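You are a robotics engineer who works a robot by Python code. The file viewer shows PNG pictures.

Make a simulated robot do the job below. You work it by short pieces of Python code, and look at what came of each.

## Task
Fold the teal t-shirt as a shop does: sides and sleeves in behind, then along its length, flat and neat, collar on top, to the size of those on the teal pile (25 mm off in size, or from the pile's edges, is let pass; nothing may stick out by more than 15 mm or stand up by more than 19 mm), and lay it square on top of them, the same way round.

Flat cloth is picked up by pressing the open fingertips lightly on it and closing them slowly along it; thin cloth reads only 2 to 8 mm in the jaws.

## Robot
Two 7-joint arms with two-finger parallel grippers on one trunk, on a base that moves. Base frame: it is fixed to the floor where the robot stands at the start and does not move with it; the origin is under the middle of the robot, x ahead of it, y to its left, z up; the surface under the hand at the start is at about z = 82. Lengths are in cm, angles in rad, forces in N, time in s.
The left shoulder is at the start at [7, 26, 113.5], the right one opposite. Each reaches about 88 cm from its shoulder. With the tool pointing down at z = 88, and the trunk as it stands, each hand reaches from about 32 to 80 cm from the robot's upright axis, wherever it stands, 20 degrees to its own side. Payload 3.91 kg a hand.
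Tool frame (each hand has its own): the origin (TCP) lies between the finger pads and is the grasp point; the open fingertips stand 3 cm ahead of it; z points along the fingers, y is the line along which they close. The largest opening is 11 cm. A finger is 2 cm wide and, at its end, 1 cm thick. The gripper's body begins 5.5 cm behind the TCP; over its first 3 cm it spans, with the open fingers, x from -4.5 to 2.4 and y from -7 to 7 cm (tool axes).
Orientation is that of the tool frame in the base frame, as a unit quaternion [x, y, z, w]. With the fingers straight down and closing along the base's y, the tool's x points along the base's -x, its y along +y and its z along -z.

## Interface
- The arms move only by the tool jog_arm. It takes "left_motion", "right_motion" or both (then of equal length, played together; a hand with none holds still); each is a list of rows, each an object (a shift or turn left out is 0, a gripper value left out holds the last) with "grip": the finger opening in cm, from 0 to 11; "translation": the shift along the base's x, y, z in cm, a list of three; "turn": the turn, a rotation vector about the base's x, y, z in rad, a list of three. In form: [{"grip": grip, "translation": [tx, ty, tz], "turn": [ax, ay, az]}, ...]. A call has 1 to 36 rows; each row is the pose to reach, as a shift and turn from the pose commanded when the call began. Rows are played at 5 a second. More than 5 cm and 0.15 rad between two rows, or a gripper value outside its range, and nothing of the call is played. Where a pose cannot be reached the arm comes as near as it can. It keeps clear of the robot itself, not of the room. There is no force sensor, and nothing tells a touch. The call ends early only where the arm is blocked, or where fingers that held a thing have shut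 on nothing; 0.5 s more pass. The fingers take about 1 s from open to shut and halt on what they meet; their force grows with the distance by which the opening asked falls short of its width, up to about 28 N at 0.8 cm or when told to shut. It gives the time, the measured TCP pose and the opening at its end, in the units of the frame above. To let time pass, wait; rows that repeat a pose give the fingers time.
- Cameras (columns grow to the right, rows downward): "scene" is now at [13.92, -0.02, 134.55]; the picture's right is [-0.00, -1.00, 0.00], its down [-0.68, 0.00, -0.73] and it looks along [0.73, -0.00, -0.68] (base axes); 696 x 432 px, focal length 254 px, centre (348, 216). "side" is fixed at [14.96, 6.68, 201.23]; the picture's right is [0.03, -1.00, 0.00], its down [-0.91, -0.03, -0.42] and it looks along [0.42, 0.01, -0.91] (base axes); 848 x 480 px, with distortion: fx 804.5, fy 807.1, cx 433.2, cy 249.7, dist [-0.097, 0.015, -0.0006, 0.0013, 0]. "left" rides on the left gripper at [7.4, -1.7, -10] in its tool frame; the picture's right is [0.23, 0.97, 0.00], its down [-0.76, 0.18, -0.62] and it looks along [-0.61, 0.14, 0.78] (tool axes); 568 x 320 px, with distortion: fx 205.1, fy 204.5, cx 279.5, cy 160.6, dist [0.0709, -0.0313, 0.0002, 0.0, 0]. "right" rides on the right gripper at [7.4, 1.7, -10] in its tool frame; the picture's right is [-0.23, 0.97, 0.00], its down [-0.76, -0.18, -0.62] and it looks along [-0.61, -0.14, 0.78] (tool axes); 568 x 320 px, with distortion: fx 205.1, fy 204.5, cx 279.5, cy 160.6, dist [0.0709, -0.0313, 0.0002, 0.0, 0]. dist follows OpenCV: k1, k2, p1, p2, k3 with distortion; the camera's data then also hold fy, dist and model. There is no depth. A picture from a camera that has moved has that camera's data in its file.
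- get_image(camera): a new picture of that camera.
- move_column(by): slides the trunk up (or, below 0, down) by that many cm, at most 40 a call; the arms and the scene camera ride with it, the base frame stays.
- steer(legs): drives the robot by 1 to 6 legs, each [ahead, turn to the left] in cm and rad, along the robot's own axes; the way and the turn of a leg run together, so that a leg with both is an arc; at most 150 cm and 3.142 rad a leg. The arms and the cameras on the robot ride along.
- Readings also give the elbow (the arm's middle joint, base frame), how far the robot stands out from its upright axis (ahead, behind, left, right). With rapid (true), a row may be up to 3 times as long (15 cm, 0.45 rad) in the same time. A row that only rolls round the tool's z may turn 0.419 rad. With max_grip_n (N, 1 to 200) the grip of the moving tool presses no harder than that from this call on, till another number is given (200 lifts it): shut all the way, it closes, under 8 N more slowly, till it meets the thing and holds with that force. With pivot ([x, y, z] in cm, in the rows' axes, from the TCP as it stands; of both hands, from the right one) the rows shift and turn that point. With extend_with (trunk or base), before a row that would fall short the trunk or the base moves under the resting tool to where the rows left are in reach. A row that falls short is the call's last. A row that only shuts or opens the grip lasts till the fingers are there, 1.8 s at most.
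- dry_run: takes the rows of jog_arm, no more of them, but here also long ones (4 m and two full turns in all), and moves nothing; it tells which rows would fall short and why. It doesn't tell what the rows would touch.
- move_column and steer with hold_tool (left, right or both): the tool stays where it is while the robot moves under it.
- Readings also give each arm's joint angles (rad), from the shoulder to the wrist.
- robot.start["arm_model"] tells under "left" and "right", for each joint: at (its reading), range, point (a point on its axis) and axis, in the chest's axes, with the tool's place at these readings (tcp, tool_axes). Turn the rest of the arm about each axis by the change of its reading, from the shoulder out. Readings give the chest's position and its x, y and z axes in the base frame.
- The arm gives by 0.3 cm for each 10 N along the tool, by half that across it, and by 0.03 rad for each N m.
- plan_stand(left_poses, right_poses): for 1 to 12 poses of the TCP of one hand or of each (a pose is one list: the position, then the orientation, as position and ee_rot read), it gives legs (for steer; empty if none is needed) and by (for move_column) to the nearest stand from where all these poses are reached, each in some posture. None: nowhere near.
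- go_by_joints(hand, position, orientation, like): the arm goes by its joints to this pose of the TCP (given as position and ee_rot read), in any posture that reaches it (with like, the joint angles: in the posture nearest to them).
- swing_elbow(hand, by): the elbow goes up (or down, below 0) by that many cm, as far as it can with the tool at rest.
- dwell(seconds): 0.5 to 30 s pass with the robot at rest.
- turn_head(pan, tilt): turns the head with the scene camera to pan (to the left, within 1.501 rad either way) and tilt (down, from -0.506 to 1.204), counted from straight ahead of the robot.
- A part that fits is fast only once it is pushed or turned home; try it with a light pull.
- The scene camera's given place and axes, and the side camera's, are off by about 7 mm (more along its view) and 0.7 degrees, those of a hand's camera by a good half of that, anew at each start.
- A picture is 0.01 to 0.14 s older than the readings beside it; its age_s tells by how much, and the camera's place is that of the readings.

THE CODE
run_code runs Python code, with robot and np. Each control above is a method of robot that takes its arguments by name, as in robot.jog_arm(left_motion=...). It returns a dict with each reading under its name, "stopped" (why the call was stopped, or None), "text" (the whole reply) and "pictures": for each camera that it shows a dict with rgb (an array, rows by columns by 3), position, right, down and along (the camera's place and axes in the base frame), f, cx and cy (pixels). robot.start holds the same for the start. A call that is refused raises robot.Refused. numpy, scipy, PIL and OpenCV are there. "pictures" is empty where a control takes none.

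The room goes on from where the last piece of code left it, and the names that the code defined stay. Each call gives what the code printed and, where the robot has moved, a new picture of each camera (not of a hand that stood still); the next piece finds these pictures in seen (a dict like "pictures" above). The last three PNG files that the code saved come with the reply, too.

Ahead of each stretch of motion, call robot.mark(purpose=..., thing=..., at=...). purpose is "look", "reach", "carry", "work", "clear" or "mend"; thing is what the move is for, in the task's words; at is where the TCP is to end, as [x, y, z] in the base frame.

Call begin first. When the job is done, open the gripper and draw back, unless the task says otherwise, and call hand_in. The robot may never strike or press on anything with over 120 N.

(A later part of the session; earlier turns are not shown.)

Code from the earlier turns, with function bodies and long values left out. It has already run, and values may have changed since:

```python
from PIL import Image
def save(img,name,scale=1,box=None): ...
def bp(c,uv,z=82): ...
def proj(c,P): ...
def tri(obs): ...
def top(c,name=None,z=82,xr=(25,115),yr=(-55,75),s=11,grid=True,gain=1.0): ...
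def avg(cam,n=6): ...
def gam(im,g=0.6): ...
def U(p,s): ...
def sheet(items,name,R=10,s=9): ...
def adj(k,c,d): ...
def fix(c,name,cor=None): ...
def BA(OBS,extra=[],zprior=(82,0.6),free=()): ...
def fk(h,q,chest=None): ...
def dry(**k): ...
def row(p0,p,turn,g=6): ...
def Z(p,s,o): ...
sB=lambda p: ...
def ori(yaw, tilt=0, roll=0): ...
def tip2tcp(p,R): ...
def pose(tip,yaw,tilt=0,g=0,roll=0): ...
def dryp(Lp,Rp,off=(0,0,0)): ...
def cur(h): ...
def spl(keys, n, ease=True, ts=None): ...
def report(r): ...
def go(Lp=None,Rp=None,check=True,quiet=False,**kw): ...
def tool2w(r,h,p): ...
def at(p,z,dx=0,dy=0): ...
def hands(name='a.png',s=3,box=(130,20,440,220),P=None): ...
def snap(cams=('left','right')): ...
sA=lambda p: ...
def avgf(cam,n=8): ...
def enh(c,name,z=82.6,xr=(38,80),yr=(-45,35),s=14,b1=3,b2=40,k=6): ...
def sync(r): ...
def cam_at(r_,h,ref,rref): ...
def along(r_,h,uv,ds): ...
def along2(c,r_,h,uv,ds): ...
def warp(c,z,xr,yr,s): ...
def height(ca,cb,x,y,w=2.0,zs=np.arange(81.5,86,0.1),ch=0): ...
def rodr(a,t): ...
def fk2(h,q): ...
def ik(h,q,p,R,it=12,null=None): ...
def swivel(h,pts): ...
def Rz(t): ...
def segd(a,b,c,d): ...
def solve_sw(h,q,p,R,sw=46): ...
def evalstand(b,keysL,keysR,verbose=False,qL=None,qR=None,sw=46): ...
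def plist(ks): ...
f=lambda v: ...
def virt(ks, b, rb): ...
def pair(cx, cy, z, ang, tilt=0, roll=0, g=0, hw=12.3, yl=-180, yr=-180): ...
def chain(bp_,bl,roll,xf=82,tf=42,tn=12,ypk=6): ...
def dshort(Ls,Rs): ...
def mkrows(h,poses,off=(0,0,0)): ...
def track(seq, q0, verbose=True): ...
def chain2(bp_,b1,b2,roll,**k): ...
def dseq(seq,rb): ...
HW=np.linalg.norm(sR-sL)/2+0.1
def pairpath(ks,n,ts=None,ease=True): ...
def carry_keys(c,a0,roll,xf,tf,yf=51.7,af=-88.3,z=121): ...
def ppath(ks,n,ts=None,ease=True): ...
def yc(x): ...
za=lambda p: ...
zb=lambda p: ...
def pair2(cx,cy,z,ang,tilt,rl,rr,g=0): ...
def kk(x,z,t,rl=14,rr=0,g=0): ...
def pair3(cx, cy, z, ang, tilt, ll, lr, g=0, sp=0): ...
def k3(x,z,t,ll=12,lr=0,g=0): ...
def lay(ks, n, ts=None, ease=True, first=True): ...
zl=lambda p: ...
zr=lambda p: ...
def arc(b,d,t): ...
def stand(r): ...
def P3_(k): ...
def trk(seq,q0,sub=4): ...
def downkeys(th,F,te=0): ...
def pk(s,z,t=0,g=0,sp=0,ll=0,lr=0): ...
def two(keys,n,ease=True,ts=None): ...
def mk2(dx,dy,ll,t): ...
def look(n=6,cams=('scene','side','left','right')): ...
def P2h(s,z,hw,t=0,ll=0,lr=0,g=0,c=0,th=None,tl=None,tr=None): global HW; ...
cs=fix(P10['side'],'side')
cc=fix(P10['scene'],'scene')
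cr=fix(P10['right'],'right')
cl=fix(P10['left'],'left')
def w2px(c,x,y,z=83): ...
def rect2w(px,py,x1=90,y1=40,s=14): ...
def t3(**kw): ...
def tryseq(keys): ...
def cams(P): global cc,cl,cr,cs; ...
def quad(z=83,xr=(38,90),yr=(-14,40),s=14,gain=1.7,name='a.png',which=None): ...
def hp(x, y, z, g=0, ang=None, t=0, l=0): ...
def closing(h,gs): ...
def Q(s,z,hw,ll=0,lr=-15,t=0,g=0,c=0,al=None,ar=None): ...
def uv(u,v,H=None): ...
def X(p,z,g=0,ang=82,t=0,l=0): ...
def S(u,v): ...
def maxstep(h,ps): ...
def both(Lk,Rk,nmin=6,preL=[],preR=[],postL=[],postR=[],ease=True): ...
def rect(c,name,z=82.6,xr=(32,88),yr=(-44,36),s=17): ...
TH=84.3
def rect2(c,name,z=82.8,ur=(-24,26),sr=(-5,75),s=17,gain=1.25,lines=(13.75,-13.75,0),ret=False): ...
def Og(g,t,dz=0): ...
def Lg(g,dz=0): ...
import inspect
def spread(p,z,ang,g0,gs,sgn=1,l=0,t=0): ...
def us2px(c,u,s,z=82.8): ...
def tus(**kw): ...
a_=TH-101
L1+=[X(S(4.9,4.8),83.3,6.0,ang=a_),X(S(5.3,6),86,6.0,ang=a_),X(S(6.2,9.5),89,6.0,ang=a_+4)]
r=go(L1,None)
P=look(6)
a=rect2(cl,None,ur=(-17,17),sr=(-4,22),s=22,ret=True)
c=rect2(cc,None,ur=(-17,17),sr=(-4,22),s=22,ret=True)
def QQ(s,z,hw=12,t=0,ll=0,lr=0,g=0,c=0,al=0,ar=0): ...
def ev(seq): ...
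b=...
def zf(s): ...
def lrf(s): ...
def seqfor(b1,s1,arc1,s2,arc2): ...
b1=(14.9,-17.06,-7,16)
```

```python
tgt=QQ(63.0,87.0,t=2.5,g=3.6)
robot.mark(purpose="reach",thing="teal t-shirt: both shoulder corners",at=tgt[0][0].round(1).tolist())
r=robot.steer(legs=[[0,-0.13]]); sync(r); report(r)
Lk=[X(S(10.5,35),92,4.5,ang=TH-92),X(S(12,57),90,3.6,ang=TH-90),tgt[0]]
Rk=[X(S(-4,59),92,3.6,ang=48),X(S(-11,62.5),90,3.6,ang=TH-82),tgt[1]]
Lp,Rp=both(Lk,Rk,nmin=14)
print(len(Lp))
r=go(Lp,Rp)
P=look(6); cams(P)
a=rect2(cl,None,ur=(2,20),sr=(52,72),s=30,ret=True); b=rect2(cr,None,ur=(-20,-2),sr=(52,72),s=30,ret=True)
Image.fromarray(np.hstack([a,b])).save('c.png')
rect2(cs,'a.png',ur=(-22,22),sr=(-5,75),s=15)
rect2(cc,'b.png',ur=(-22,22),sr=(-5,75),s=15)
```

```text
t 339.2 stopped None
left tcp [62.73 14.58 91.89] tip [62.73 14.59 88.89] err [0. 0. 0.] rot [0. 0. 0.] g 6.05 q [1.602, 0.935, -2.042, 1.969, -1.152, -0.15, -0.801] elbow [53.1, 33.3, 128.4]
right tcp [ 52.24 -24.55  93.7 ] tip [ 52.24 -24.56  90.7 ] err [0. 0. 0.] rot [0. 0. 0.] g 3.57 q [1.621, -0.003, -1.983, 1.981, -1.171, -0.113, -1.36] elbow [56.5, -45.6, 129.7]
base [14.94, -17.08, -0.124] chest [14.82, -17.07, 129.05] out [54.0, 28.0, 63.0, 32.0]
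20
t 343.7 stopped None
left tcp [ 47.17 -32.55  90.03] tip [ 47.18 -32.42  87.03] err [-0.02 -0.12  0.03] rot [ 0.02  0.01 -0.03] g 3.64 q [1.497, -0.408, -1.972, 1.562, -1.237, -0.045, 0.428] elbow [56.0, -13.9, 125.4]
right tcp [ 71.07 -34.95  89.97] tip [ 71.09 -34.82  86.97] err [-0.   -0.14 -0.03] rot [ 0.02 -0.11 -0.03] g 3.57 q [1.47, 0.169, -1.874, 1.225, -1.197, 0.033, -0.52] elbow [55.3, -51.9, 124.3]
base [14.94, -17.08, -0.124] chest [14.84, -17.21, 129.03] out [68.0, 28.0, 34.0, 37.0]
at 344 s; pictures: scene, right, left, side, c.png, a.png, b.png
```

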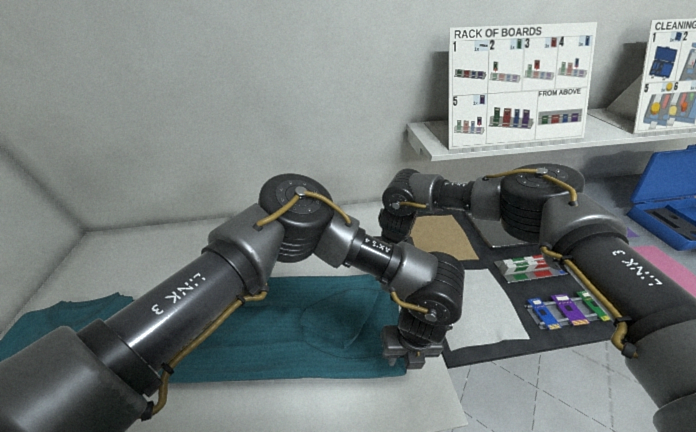

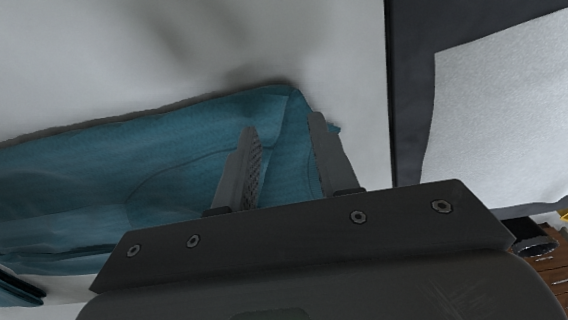

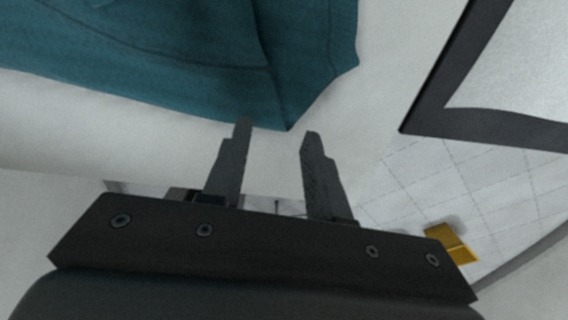

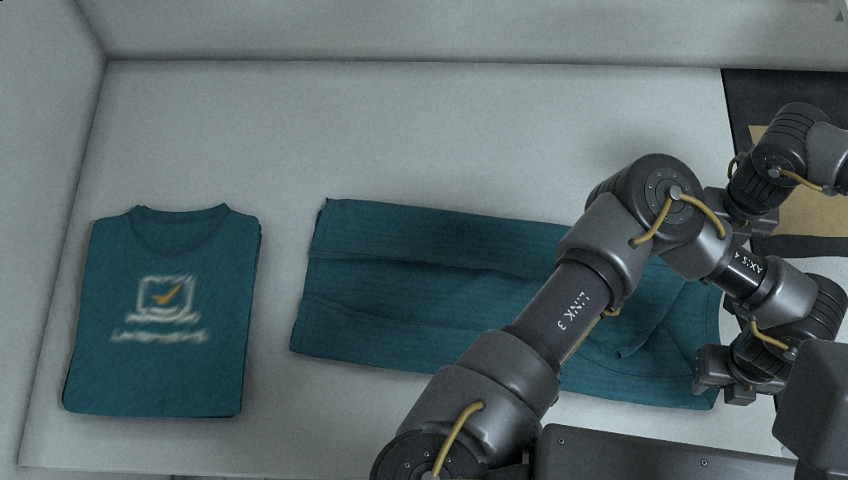

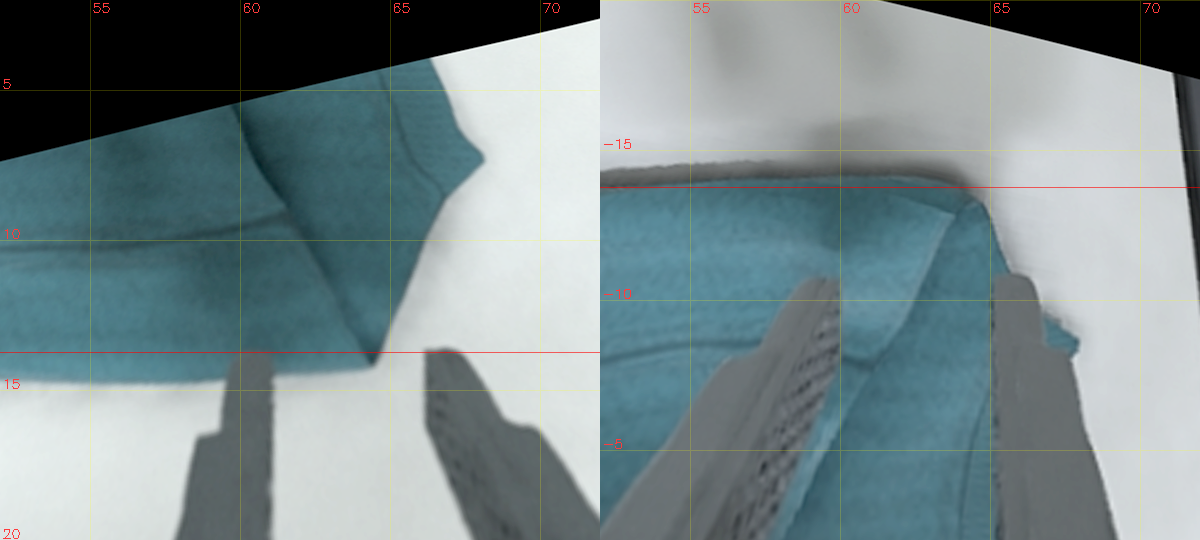

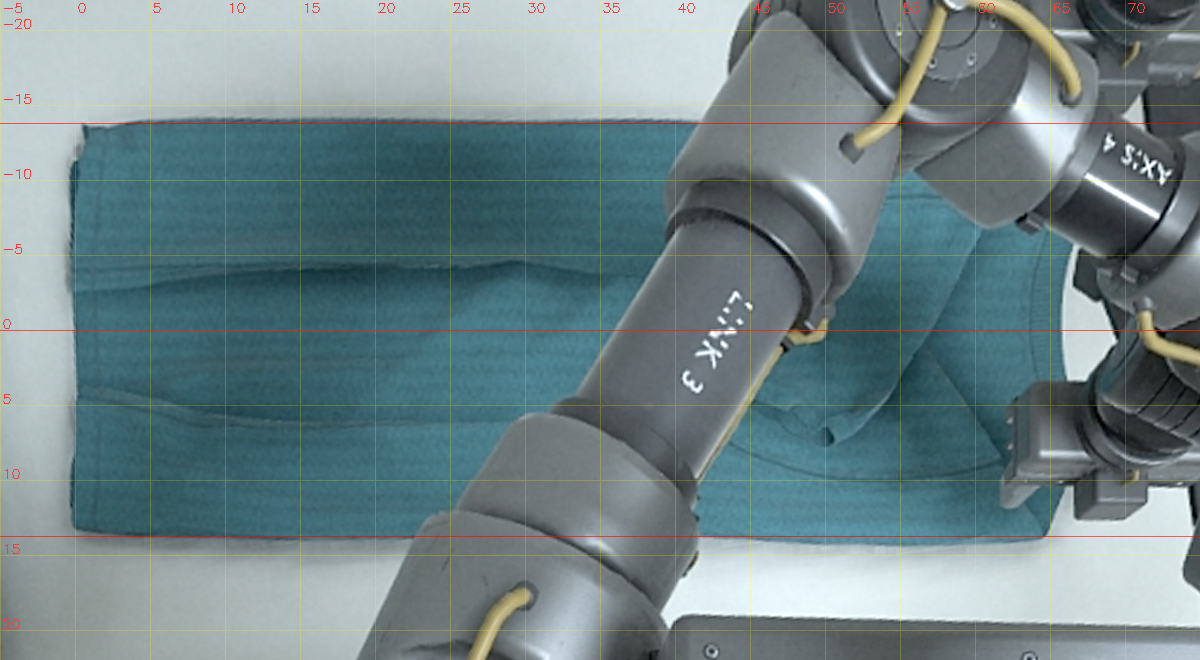

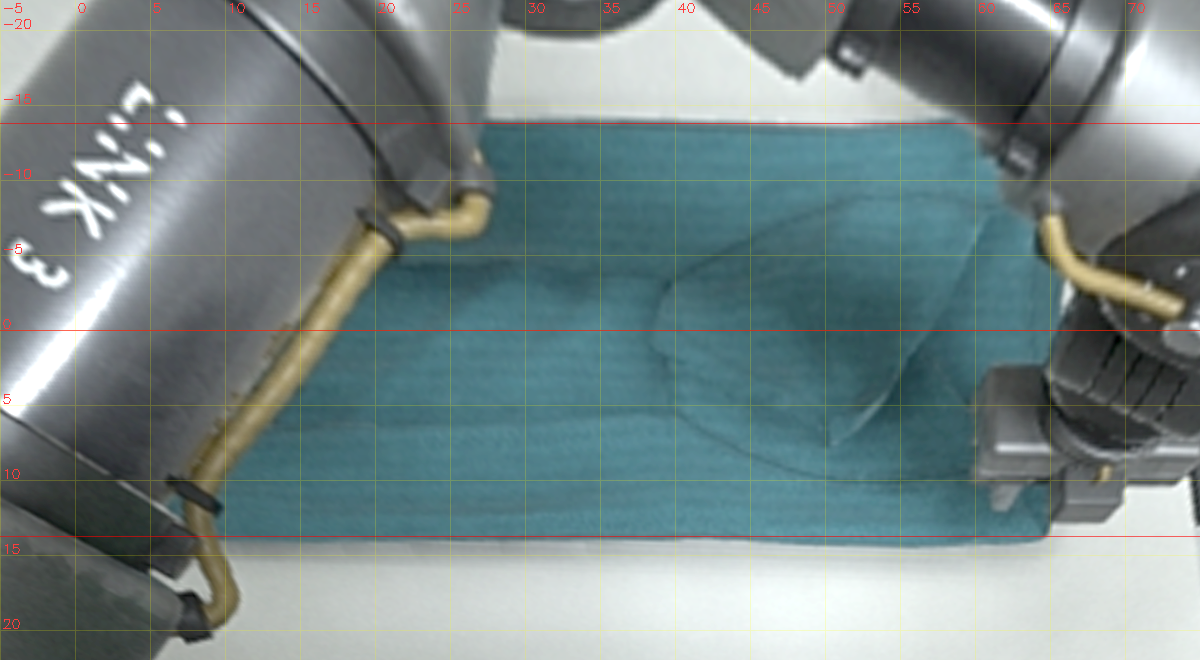

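```python
def QP(s,z,g,t=2.5): return QQ(s,z,hw=12,c=0.3,t=t,g=g)
ks=[QP(62.9,85.0,3.8),QP(62.9,83.3,3.8),QP(62.9,82.5,3.8),QP(62.9,82.15,3.8),QP(62.9,82.15,3.8)]
ks+=[QP(62.9,82.15,g) for g in (3.4,3.0,2.6,2.2,1.8,1.4,0,0,0,0)]
ks+=[QP(62.8,82.8,0),QP(62.3,84.0,0),QP(61.5,85.3,0,t=0)]
r=go([k[0] for k in ks],[k[1] for k in ks])
P=look(6); cams(P)
hands('c.png',P=P,s=2,box=(60,0,500,300))
rect2(cs,'a.png',ur=(-22,22),sr=(-5,75),s=15)
rect2(cc,'b.png',ur=(-22,22),sr=(-5,75),s=15)
```

```text
t 354.5 stopped None
left tcp [ 47.05 -30.85  88.38] tip [ 47.06 -30.84  85.38] err [-0.   -0.08  0.08] rot [ 0.11 -0.12  0.08] g 0.2 q [1.435, -0.335, -1.962, 1.63, -1.234, -0.148, 0.421] elbow [57.2, -11.5, 123.1]
right tcp [ 70.96 -33.27  88.3 ] tip [ 70.96 -33.26  85.3 ] err [ 0.03 -0.11  0.  ] rot [ 0.11 -0.01 -0.03] g 0.27 q [1.442, 0.094, -1.894, 1.152, -1.211, 0.016, -0.513] elbow [55.7, -49.1, 123.2]
base [14.94, -17.08, -0.124] chest [14.84, -17.19, 129.02] out [68.0, 28.0, 33.0, 35.0]
at 355 s; pictures: scene, right, left, side, c.png, a.png, b.png
```

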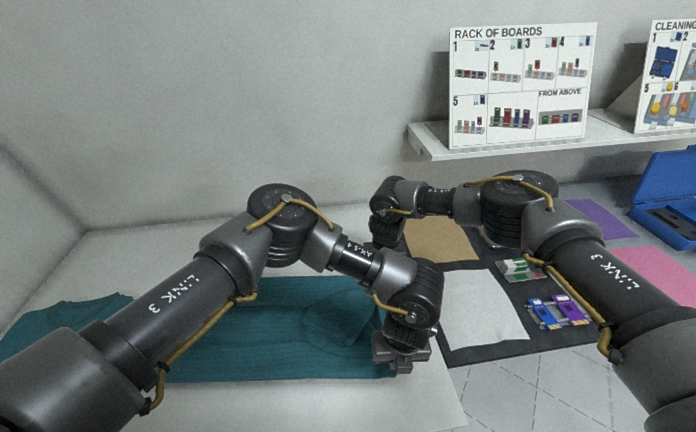

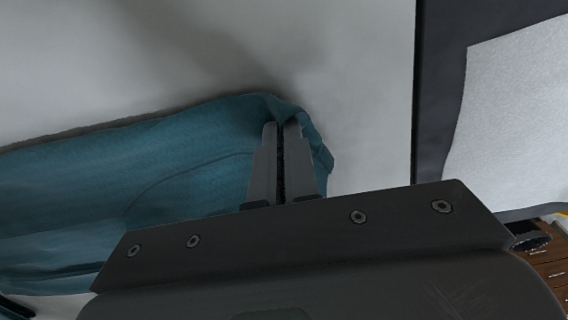

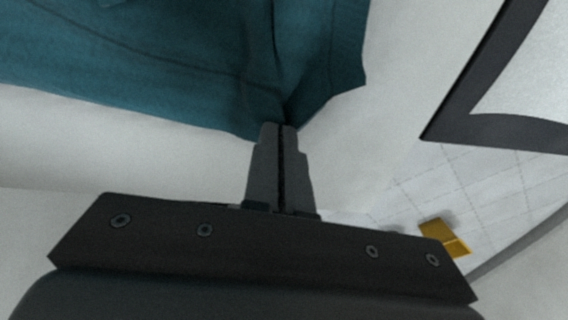

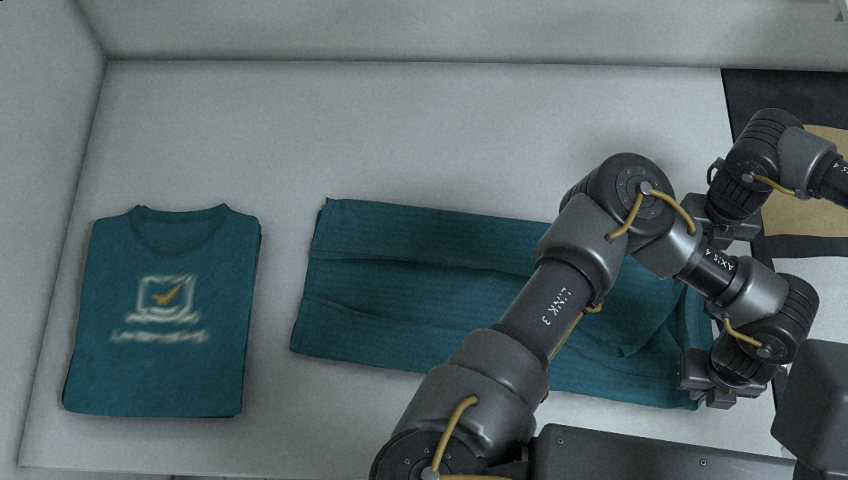

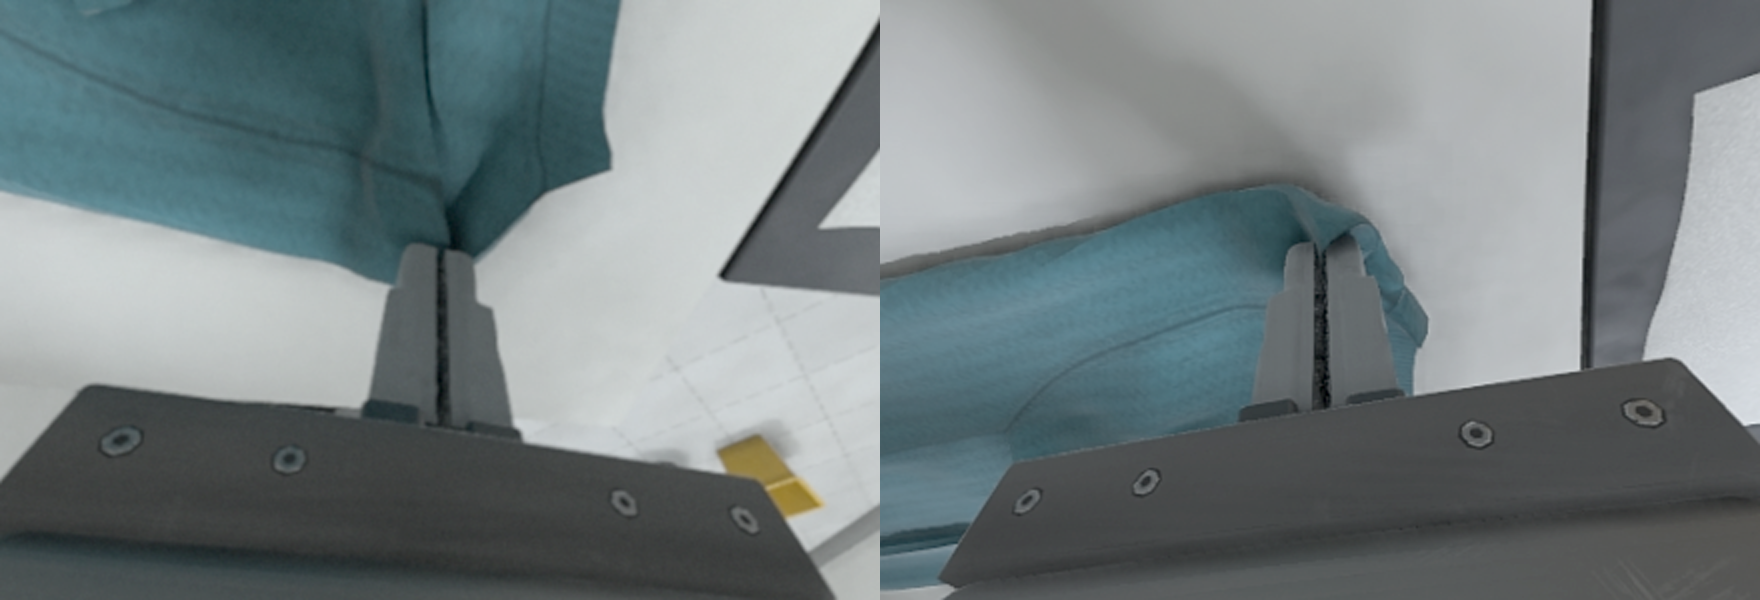

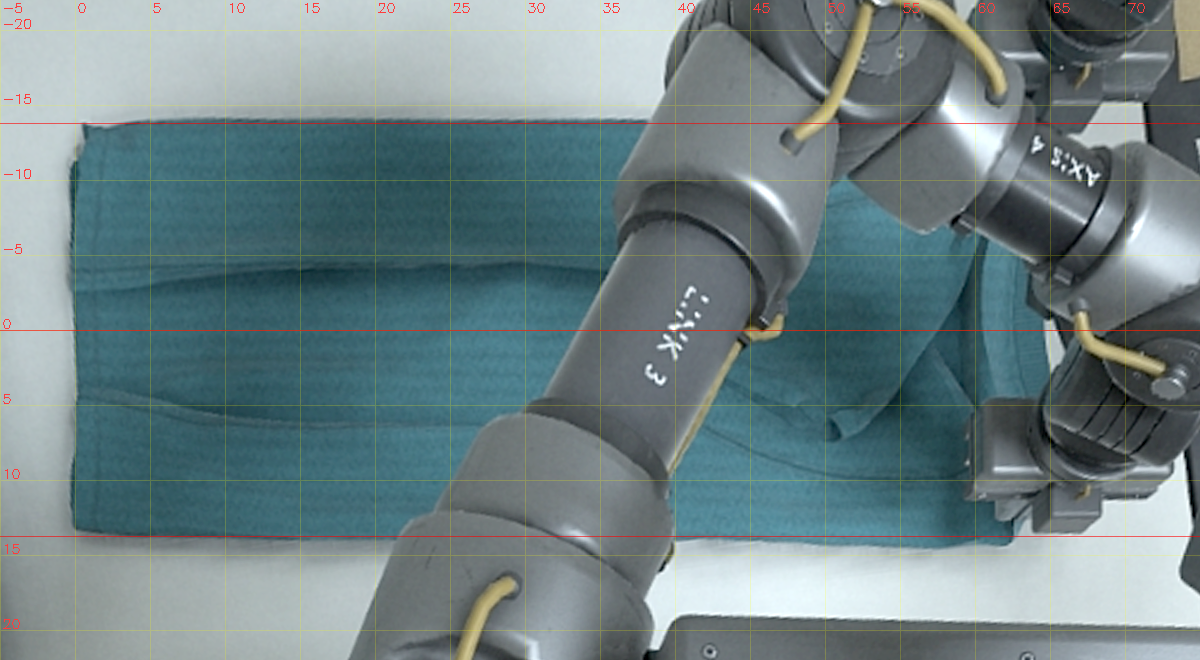

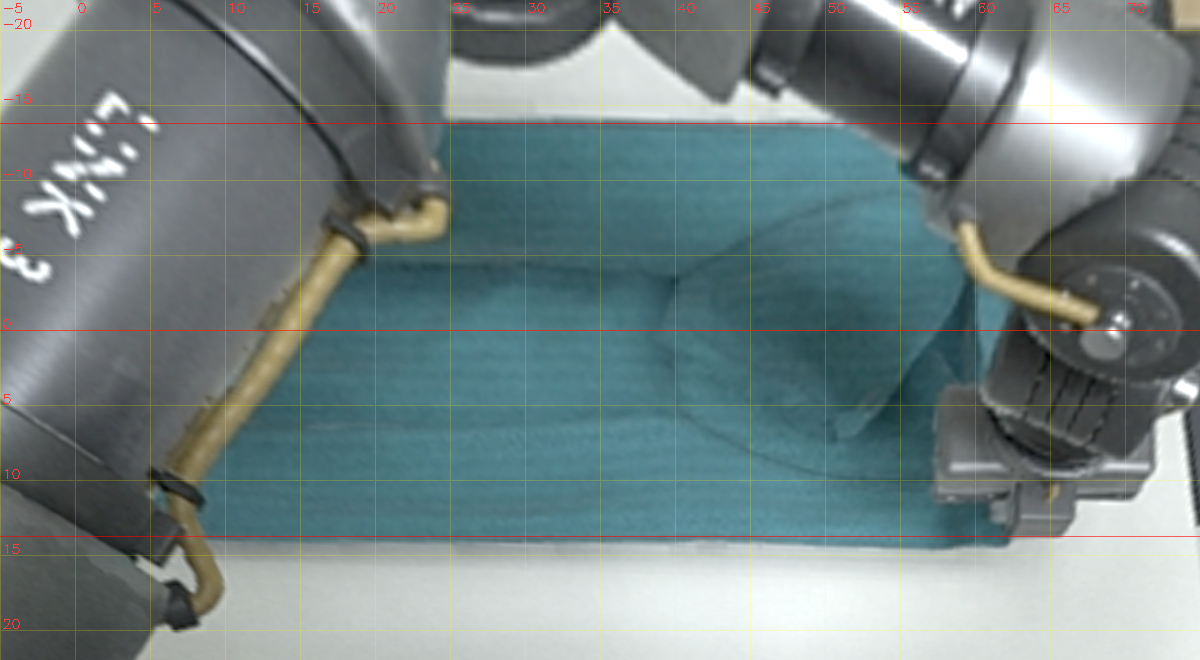

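```python
P=look(12); cams(P)
save(gam(np.clip(P['left']['rgb']*1.3,0,255)),'a.png',7,(190,0,390,170))
save(gam(np.clip(P['right']['rgb']*1.3,0,255)),'b.png',8,(190,70,370,220))
save(gam(np.clip(P['side']['rgb']*1.3,0,255)),'c.png',6,(590,220,790,420))
```

```text
at 355 s; pictures: a.png, b.png, c.png
```

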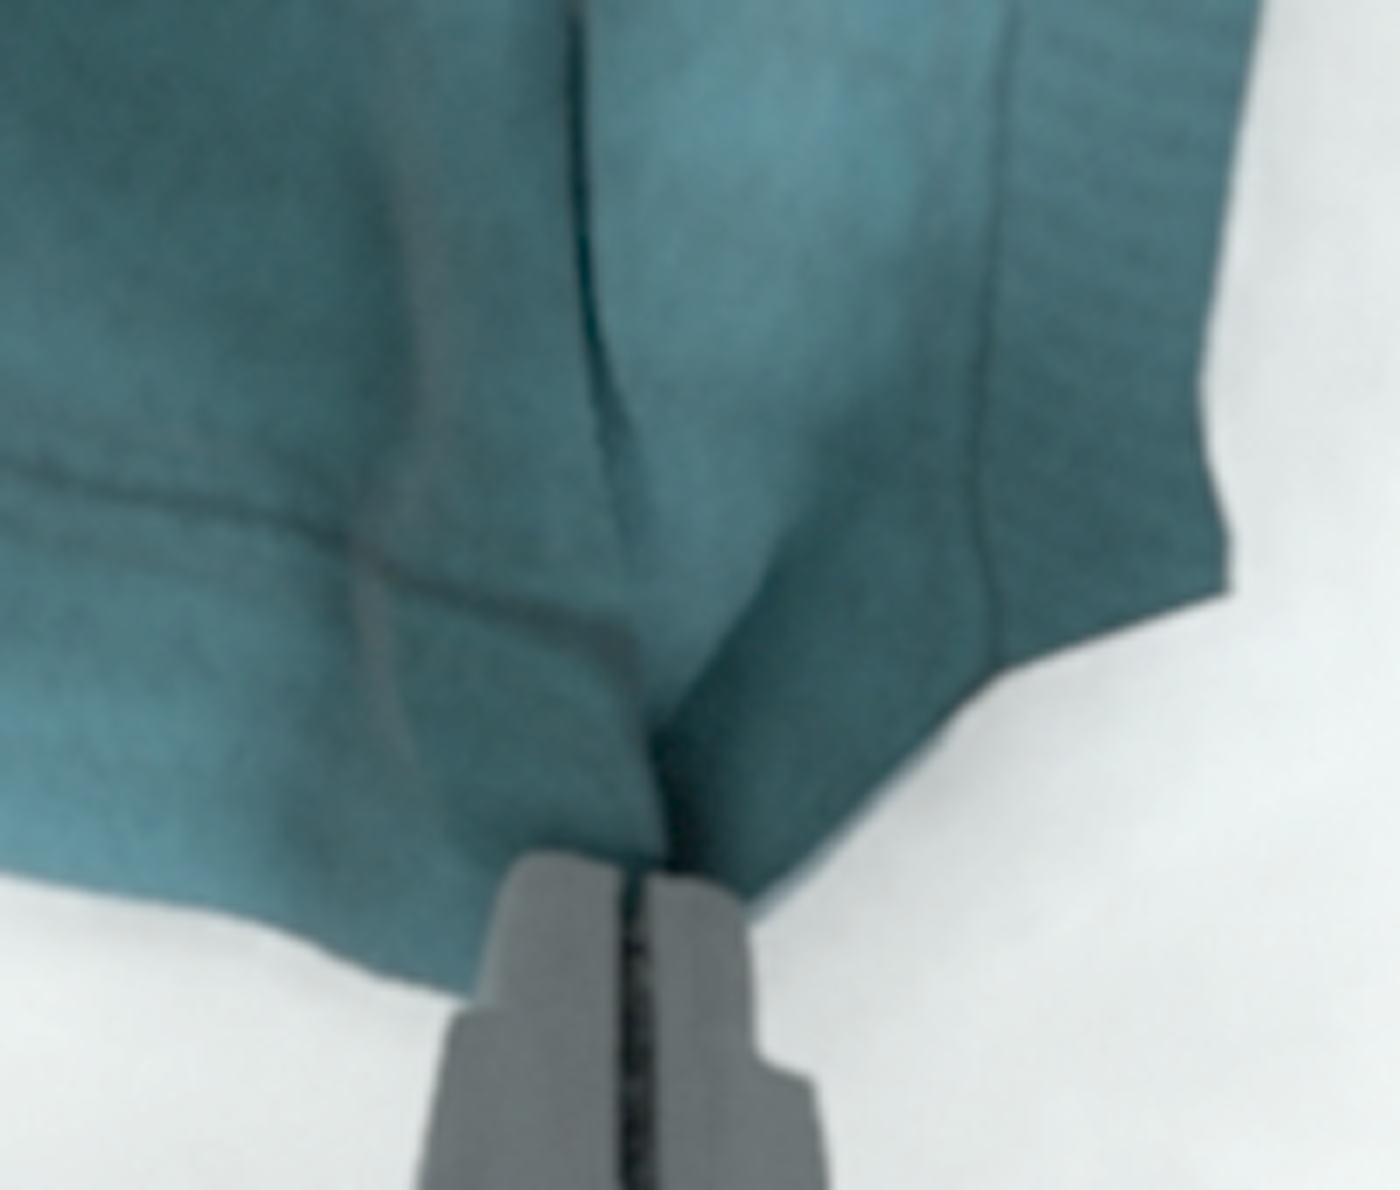

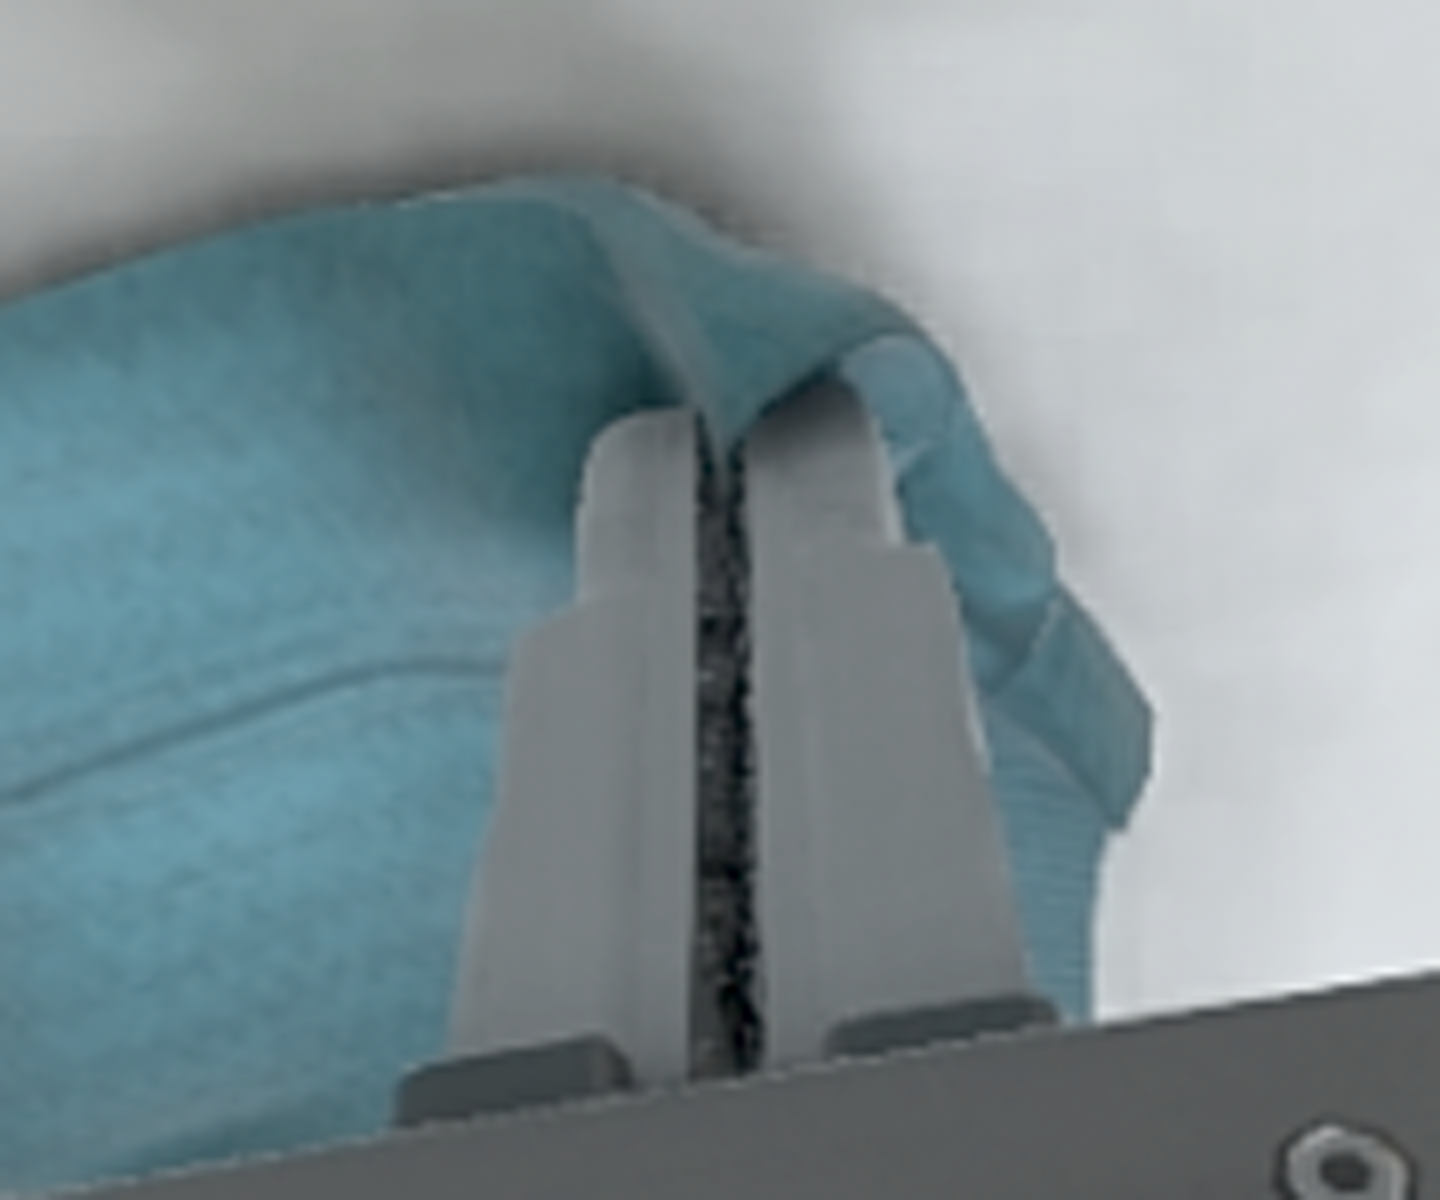

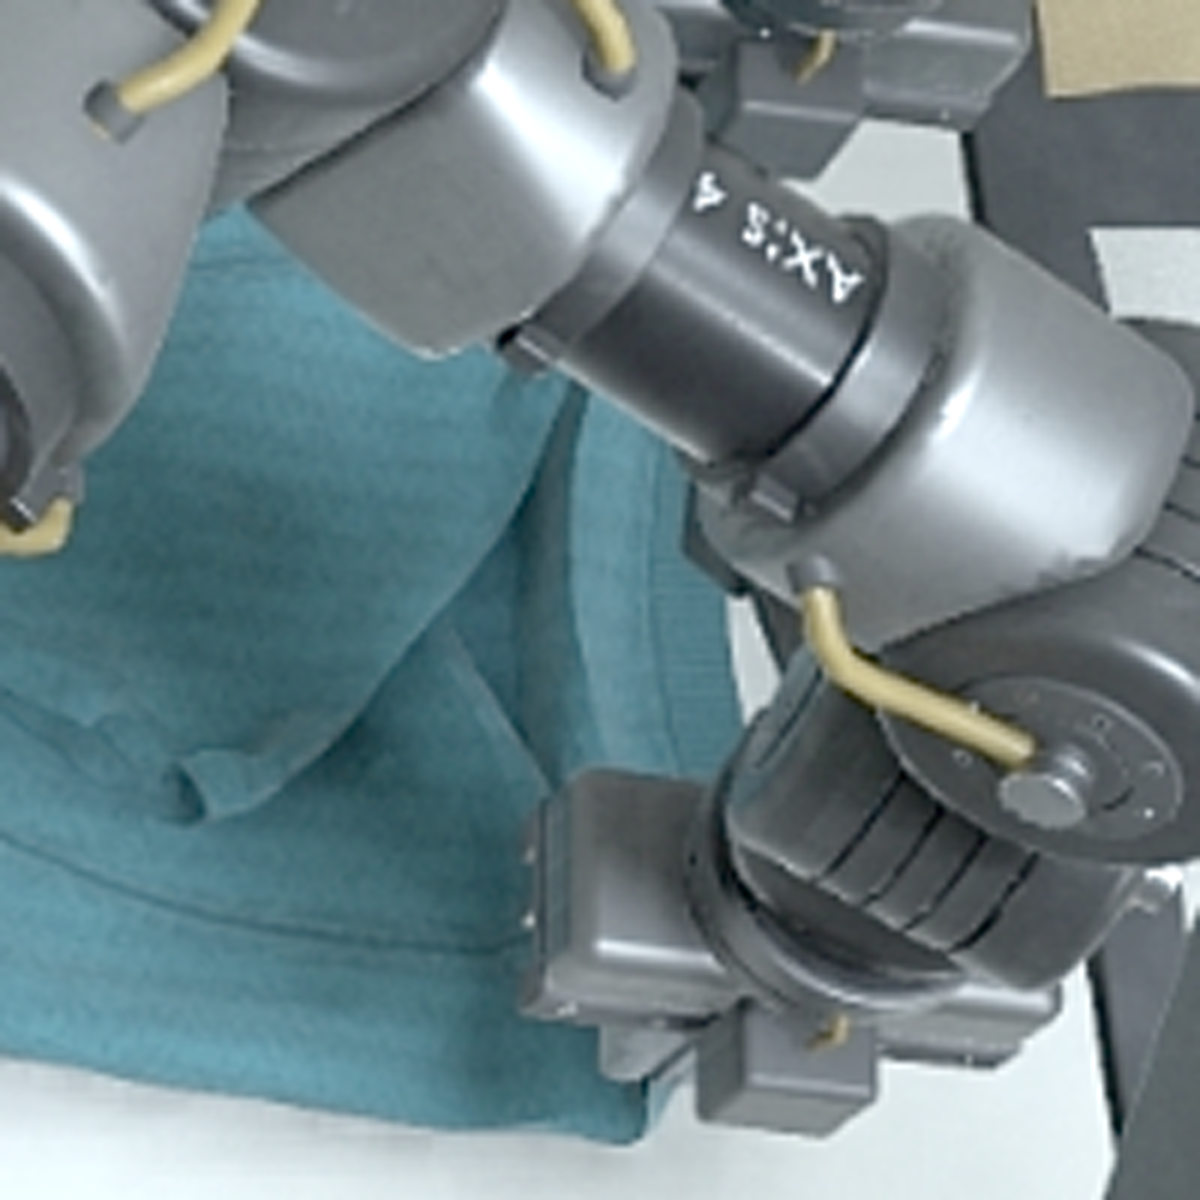

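```python
robot.mark(purpose="mend",thing="teal t-shirt: deeper pinch on the far shoulder corner",at=[*S(-11.3,61.5).round(1).tolist(),85.2])
a_=TH-90
Rp=[X(S(-11.7,62.3),84.2,0,ang=a_),X(S(-11.6,62.9),83.2,0,ang=a_),X(S(-11.5,63.0),83.0,0,ang=a_),X(S(-11.5,63.0),83.0,2.0,ang=a_),X(S(-11.5,62.9),83.6,4.0,ang=a_),X(S(-11.4,62.4),85.2,5.0,ang=a_),X(S(-11.3,61.6),86.3,5.0,ang=a_)]
r=go(None,Rp)
P=look(8); cams(P)
save(gam(np.clip(P['right']['rgb']*1.3,0,255)),'b.png',5,(130,40,400,230))
a=rect2(cr,None,ur=(-19,-1),sr=(50,70),s=35,ret=True); b=rect2(cl,None,ur=(1,19),sr=(50,70),s=35,ret=True)
Image.fromarray(np.hstack([a,b])).save('c.png')
```

```text
t 356.8 stopped None
left tcp [ 47.05 -30.84  88.36] tip [ 47.05 -30.83  85.36] err [-0.   -0.07  0.06] rot [ 0.11 -0.01  0.08] g 0.2 q [1.435, -0.335, -1.963, 1.63, -1.234, -0.148, 0.421] elbow [57.1, -11.5, 123.1]
right tcp [ 70.55 -33.26  89.28] tip [ 70.55 -33.25  86.28] err [ 0.02 -0.04 -0.02] rot [ 0.11 -0.01 -0.03] g 5.07 q [1.468, 0.106, -1.908, 1.204, -1.208, 0.026, -0.475] elbow [55.7, -49.6, 124.2]
base [14.94, -17.08, -0.124] chest [14.84, -17.17, 129.05] out [67.0, 28.0, 33.0, 35.0]
at 357 s; pictures: scene, right, side, b.png, c.png
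```

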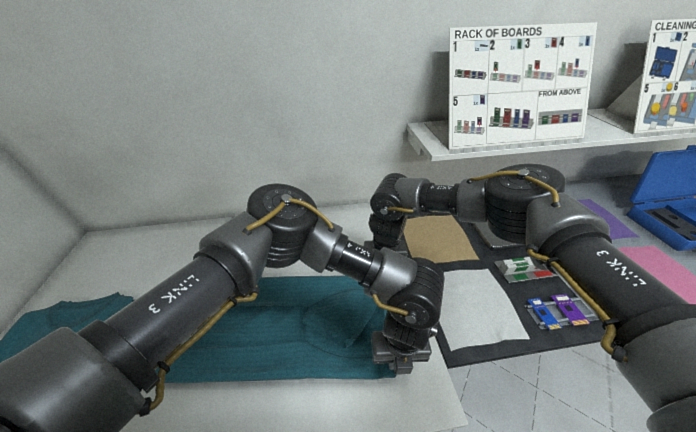

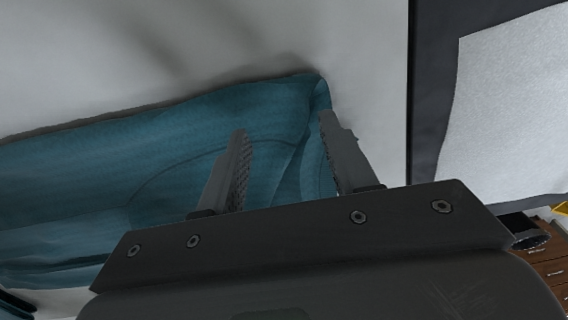

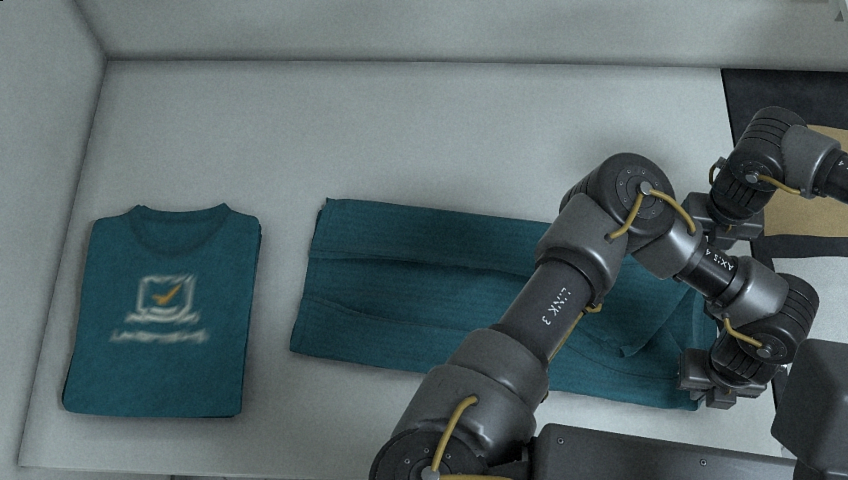

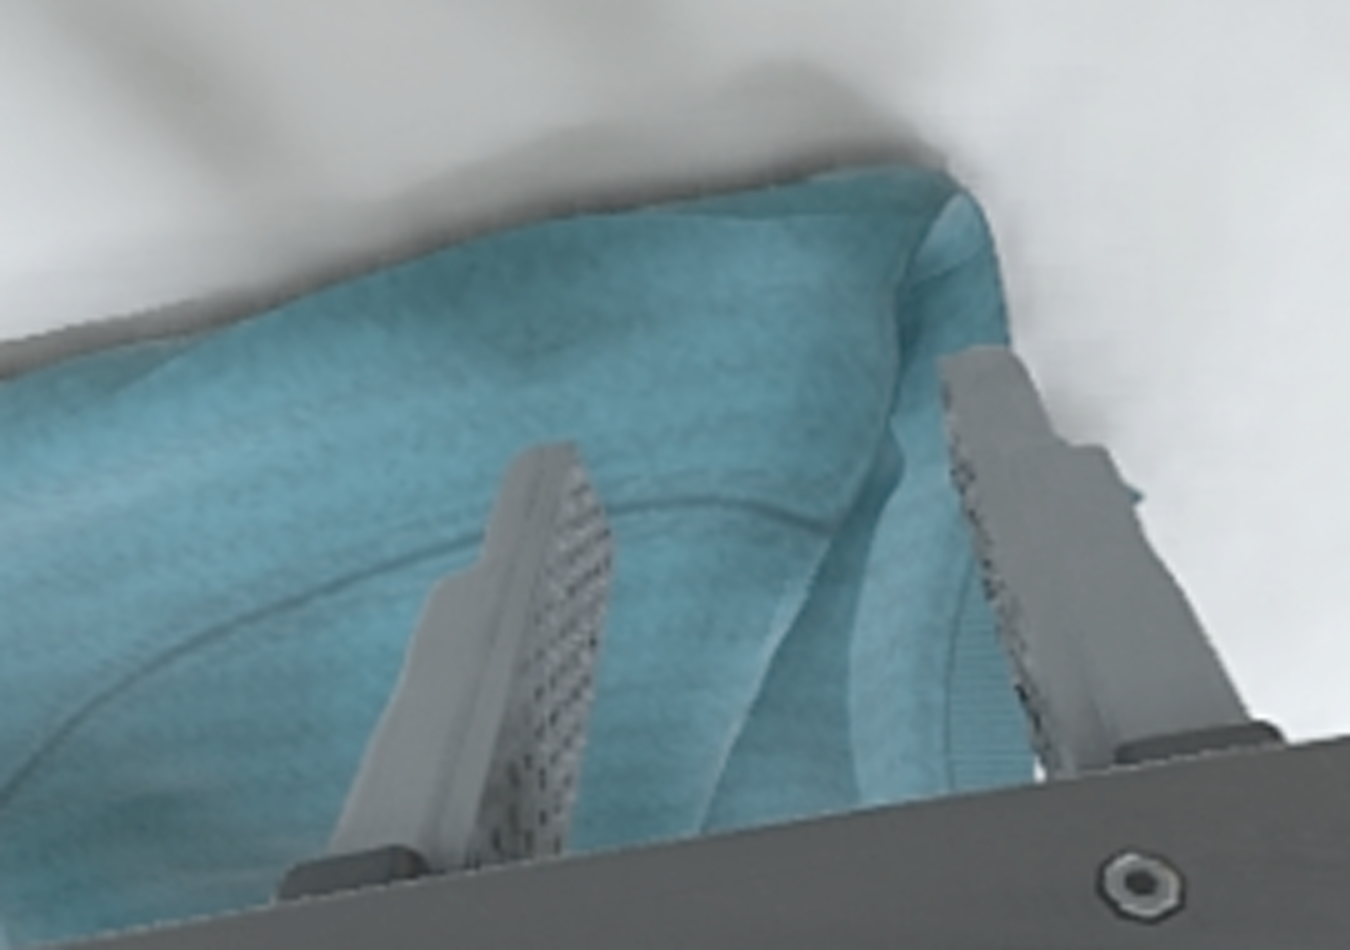

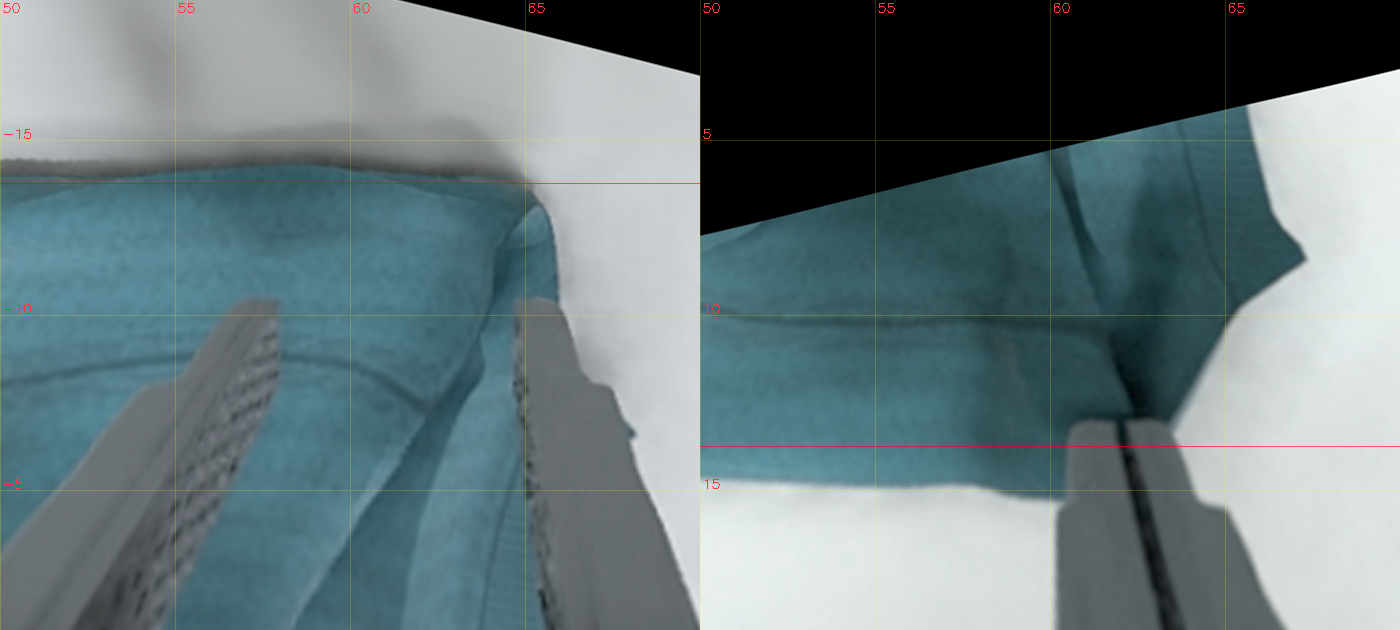

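```python
def RP(s,z,g,t=1.5,u=-11.5): return X(S(u,s),z,g,ang=TH-90,t=t)
Rp=[RP(61.8,84.6,4.4),RP(61.8,83.2,4.4),RP(61.8,82.5,4.4),RP(61.8,82.1,4.4),RP(61.8,82.1,4.4)]
Rp+=[RP(61.8,82.1,g) for g in (4.0,3.6,3.2,2.8,2.4,2.0,1.5,0,0,0,0)]
Rp+=[RP(61.7,82.8,0),RP(61.3,84.0,0),RP(60.8,85.3,0,t=0)]
r=go(None,Rp)
P=look(8); cams(P)
save(gam(np.clip(P['right']['rgb']*1.3,0,255)),'b.png',6,(160,50,390,230))
save(gam(np.clip(P['left']['rgb']*1.3,0,255)),'a.png',5,(160,0,400,180))
rect2(cc,'c.png',ur=(-22,22),sr=(-5,75),s=15)
```

```text
t 367.4 stopped None
left tcp [ 47.05 -30.84  88.38] tip [ 47.06 -30.83  85.38] err [-0.   -0.07  0.08] rot [ 0.11 -0.12  0.08] g 0.2 q [1.435, -0.335, -1.963, 1.63, -1.234, -0.148, 0.421] elbow [57.2, -11.5, 123.1]
right tcp [ 70.79 -32.52  88.33] tip [ 70.81 -32.53  85.33] err [-0.01 -0.08  0.03] rot [-0.13 -0.34  0.08] g 0.71 q [1.449, 0.08, -1.909, 1.162, -1.201, 0.016, -0.489] elbow [55.8, -48.6, 123.4]
base [14.94, -17.08, -0.124] chest [14.83, -17.16, 129.04] out [68.0, 28.0, 33.0, 34.0]
at 368 s; pictures: scene, right, side, b.png, a.png, c.png
```

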